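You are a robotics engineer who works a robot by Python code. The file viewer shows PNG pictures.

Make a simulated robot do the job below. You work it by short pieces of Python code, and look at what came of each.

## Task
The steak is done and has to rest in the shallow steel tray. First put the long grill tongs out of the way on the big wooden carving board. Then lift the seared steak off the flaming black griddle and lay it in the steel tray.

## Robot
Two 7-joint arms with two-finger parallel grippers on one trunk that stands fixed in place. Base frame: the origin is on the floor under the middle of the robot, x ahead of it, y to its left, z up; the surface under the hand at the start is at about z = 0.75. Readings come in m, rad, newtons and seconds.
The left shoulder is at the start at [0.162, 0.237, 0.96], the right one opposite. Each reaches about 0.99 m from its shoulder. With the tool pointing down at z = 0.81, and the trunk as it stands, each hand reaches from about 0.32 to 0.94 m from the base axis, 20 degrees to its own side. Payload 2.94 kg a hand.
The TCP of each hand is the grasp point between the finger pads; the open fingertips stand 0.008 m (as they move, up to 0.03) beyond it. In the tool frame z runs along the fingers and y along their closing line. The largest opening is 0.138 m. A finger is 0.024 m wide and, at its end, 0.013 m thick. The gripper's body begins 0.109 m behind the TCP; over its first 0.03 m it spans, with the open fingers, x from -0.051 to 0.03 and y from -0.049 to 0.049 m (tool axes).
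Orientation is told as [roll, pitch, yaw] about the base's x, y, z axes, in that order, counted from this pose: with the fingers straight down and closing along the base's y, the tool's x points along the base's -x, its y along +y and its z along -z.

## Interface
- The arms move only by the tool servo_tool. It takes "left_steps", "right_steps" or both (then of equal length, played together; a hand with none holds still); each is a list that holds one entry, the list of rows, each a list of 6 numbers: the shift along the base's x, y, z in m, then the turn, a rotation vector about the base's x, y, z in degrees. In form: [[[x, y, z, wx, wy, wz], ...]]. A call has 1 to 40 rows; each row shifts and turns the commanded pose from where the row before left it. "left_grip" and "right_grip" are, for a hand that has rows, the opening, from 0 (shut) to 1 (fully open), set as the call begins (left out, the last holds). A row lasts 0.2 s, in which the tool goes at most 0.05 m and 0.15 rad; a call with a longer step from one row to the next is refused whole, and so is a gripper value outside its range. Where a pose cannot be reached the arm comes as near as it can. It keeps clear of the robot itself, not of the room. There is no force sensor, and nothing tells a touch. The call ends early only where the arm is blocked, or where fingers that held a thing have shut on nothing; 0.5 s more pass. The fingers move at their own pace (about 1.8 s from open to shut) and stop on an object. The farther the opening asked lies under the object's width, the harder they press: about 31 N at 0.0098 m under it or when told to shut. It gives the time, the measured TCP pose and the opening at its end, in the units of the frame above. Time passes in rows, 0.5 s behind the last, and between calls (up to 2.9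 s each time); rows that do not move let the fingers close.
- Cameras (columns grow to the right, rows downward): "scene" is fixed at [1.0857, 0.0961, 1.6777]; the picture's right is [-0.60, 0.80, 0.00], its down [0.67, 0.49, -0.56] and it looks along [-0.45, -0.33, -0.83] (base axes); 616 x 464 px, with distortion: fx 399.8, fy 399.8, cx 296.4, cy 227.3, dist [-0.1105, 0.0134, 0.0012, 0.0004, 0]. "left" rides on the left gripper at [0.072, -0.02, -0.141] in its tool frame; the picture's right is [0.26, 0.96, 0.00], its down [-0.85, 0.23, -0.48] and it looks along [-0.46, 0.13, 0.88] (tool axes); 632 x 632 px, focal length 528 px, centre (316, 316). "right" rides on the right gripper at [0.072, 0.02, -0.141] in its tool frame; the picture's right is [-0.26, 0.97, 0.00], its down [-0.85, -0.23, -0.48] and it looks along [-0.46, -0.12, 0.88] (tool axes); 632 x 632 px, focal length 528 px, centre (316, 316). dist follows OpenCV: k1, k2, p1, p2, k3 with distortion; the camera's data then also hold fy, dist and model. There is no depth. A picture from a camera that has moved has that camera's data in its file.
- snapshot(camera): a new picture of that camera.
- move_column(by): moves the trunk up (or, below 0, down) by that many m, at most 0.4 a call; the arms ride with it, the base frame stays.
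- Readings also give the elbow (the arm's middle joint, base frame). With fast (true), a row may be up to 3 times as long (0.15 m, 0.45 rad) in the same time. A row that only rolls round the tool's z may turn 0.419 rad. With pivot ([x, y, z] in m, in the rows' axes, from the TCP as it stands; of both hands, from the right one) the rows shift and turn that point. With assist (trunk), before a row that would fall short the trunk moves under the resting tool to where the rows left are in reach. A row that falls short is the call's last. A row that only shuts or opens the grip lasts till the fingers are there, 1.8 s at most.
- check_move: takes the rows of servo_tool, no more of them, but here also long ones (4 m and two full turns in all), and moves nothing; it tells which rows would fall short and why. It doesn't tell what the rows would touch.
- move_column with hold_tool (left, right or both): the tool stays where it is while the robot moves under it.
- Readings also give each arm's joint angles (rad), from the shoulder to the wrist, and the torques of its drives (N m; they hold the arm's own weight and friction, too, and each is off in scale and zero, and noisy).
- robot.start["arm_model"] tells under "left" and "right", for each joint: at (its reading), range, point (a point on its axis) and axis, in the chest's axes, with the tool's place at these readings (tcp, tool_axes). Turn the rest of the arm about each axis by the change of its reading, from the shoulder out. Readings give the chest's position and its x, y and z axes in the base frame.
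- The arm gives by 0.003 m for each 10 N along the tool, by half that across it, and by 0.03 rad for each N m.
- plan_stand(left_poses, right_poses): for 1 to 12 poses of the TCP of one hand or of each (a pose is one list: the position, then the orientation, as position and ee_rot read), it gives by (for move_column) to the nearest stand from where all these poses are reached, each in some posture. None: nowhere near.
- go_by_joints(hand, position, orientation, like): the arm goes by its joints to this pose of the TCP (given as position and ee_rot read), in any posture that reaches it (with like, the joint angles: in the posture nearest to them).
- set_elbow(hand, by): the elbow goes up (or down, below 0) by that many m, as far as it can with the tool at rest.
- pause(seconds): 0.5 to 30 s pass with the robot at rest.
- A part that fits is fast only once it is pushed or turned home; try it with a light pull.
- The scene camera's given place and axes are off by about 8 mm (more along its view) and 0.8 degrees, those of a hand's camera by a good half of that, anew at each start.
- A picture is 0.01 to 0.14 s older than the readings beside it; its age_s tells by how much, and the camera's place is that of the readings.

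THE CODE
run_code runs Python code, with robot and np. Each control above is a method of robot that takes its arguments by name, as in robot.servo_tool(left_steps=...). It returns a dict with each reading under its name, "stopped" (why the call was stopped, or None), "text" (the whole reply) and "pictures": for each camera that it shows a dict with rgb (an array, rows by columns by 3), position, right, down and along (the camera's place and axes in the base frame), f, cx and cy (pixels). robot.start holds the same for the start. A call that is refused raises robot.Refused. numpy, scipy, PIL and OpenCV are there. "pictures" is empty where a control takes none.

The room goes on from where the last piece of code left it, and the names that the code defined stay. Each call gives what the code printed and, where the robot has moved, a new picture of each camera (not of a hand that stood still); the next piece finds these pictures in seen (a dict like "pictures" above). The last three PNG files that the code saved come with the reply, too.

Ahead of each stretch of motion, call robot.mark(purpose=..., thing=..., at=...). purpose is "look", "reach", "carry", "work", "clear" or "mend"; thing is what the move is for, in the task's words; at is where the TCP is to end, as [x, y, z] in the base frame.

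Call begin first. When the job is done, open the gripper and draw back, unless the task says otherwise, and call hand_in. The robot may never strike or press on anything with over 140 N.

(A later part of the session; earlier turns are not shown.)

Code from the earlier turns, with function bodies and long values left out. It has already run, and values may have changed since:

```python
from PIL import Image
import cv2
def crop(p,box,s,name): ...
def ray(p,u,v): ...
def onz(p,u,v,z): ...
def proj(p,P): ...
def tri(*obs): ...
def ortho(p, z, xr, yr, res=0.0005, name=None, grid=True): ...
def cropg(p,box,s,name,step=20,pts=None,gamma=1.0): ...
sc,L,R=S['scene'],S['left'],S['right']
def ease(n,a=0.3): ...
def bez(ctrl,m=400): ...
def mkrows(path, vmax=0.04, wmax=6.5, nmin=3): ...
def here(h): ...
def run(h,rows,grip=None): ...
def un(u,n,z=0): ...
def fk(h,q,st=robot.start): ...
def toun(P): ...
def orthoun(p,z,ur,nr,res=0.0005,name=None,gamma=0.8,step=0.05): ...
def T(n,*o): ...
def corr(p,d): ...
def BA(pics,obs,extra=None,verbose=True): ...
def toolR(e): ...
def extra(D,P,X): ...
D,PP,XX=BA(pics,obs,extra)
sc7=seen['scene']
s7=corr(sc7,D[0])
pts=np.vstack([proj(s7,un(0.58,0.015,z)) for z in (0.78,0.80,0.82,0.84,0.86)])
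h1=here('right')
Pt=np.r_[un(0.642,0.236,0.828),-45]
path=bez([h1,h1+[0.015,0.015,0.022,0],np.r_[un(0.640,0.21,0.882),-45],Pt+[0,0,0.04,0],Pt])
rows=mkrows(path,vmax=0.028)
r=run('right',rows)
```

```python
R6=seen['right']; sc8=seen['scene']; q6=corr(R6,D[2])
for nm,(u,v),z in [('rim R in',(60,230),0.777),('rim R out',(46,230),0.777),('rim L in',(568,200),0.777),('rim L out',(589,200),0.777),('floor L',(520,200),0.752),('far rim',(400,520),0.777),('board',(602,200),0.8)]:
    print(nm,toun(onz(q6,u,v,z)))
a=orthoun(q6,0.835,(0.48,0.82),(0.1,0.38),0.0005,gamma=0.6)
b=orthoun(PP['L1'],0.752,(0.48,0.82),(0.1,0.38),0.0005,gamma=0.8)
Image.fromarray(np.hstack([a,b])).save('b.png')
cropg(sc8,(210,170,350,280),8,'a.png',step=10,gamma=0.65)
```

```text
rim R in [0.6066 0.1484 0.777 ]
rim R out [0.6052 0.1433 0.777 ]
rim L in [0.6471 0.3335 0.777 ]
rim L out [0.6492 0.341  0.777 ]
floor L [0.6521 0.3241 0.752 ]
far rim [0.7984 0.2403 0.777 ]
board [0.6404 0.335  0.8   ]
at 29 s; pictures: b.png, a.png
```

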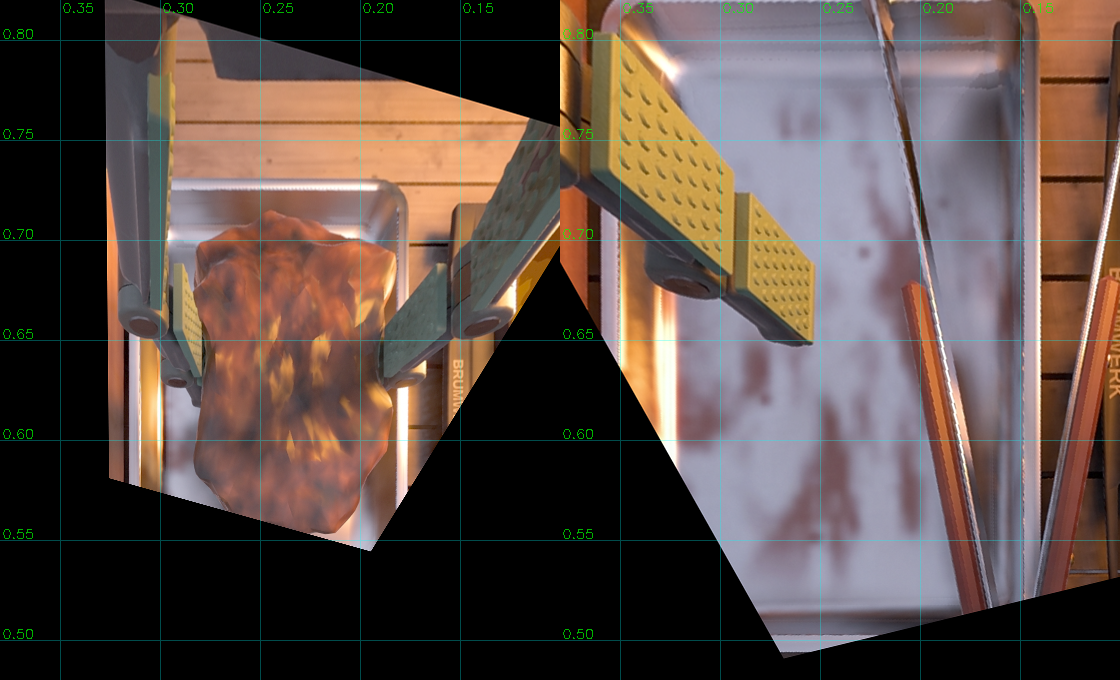

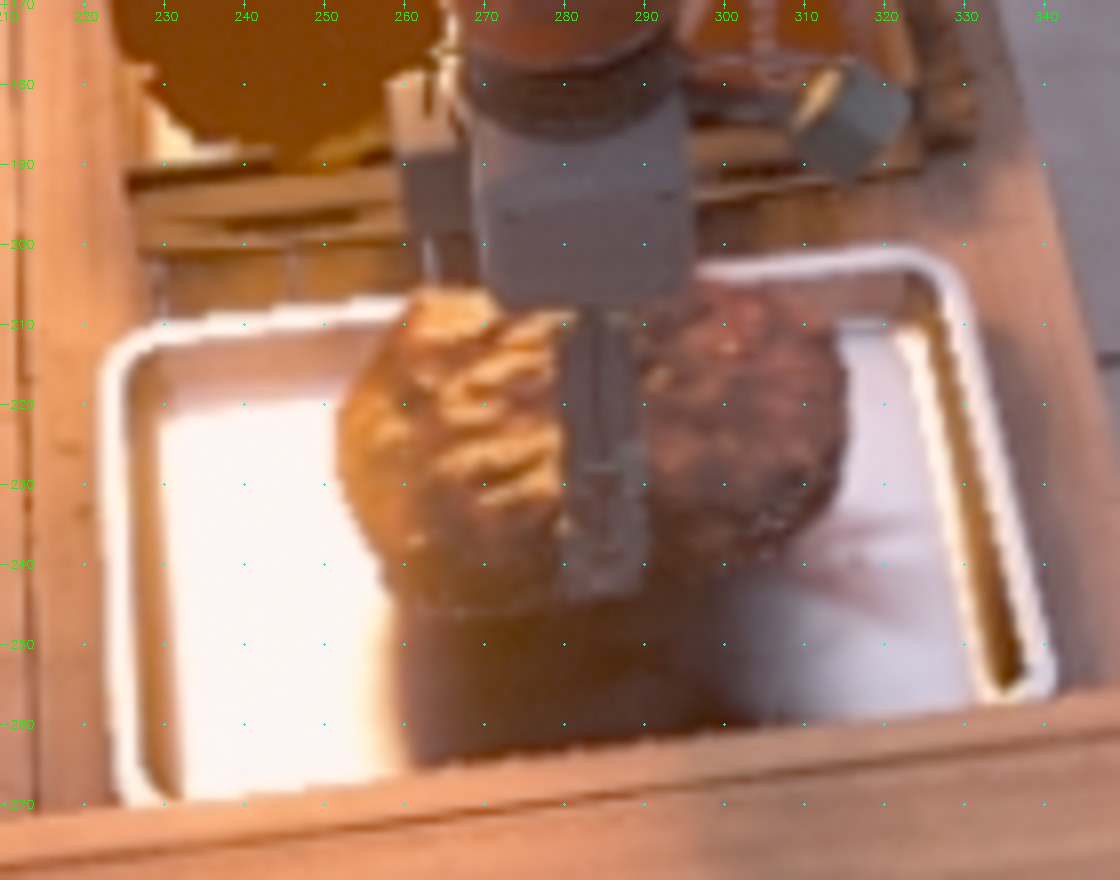

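```python
h1=here('right'); Pd=np.r_[un(0.647,0.239,0.781),-45]
r=run('right',mkrows(bez([h1,Pd]),vmax=0.013))
robot.mark(purpose='clear',thing='seared steak',at=Pd[:3].round(3).tolist())
r=run('right',[[0]*6],grip=0.93); print(toun(r['right_position']))
```

```text
stopped None t 30.0 cmd [  0.6265  -0.2885   0.781  -45.    ]
  position [0.6243, -0.2873, 0.7864]
  ee_rot [0.002, -0.001, -0.784]
  finger_gap 0.0842
  joint angles [1.534, 1.391, -0.864, 2.098, 1.763, -1.735, 1.88]
  joint torques [19.67, 8.53, 11.59, -1.99, -1.24, 0.07, -0.07]
  elbow [0.3824, -0.5479, 0.9827]
stopped None t 31.0 cmd [  0.6265  -0.2885   0.781  -45.    ]
  position [0.6246, -0.2854, 0.7828]
  ee_rot [0.0, 0.0, -0.785]
  finger_gap 0.1285
  joint angles [1.531, 1.391, -0.866, 2.1, 1.759, -1.731, 1.881]
  joint torques [20.57, 8.45, 12.02, -1.44, -0.97, -0.1, -0.09]
  elbow [0.3836, -0.5427, 0.9783]
[0.6435 0.2399 0.7828]
at 31 s; pictures: scene, right
```

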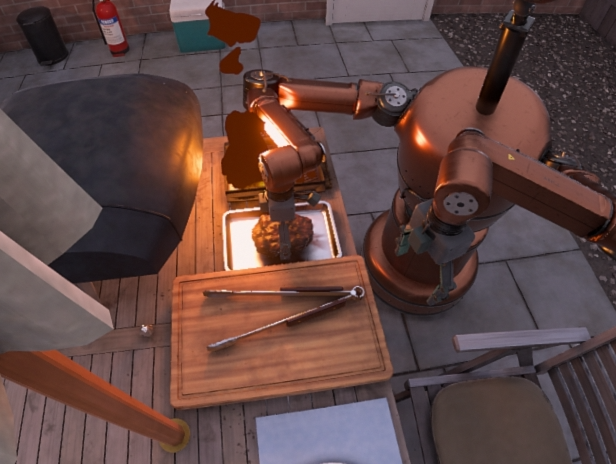

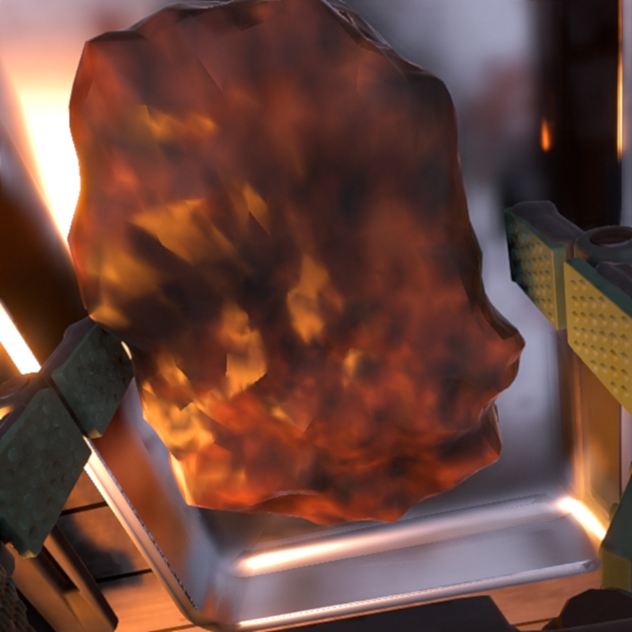

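```python
h1=here('right')
for Pe in ([0.58,-0.25,0.98,-45],[0.59,-0.27,0.95,-45],[0.61,-0.28,0.93,-45]):
    Pe=np.array(Pe)
    rows=mkrows(bez([h1,h1+[0,0,0.10,0],h1+[0,0,0.14,0],Pe]),vmax=0.035)
    c=robot.check_move(right_steps=[rows])['text'];print(c)
    if 'every row' in c:
        robot.mark(purpose='clear',thing='seared steak',at=Pe[:3].tolist())
        r=run('right',rows);break
s=robot.snapshot(camera='scene')['pictures']['scene']
Image.fromarray(np.hstack([cv2.resize(p['rgb'][110:420,160:400],None,fx=2.8,fy=2.8,interpolation=cv2.INTER_CUBIC) for p in (sc,s)])).save('a.png')
```

```text
every row is in reach
stopped None t 33.2 cmd [  0.58  -0.25   0.98 -45.  ]
  position [0.5784, -0.2505, 0.9823]
  ee_rot [0.0, 0.0, -0.785]
  finger_gap 0.1285
  joint angles [2.187, 1.415, -1.101, 1.963, 2.168, -1.911, 1.97]
  joint torques [19.09, 2.03, 10.28, -4.77, -0.85, -0.16, -0.12]
  elbow [0.3708, -0.5107, 1.108]
at 33 s; pictures: scene, right, a.png
```

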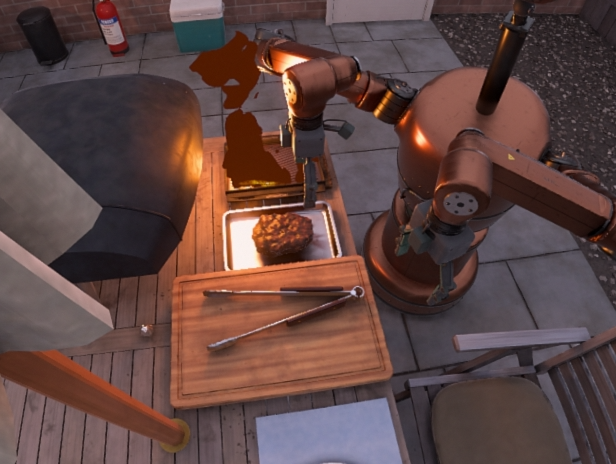

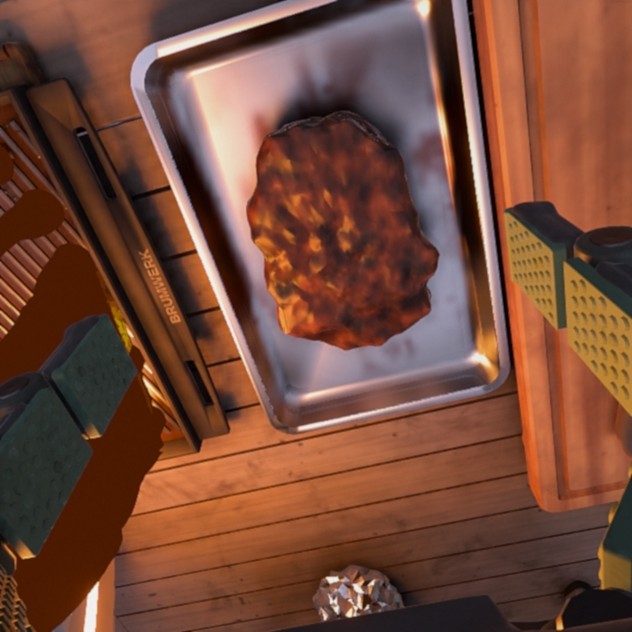

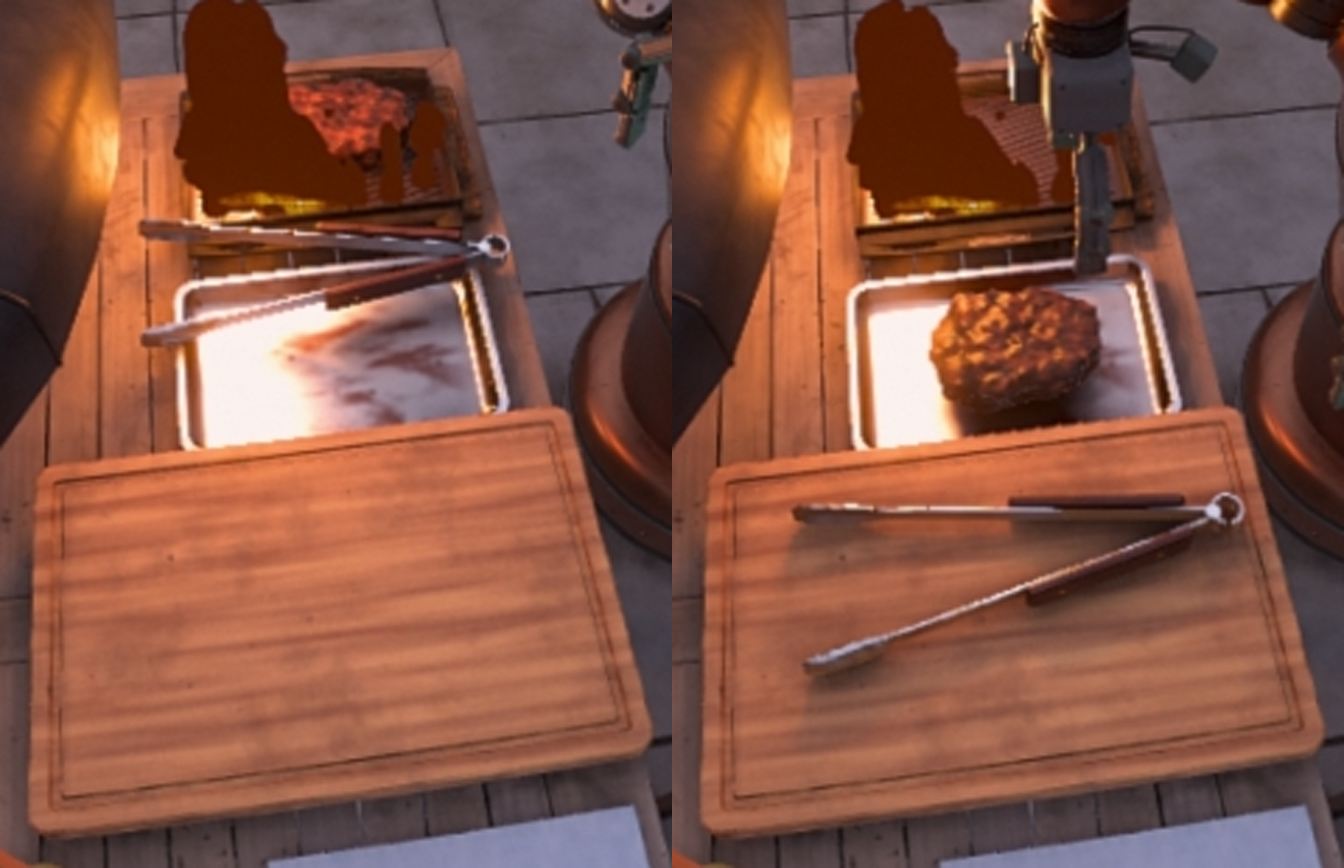

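Request:
hand_in()

```text
Handed in.
```

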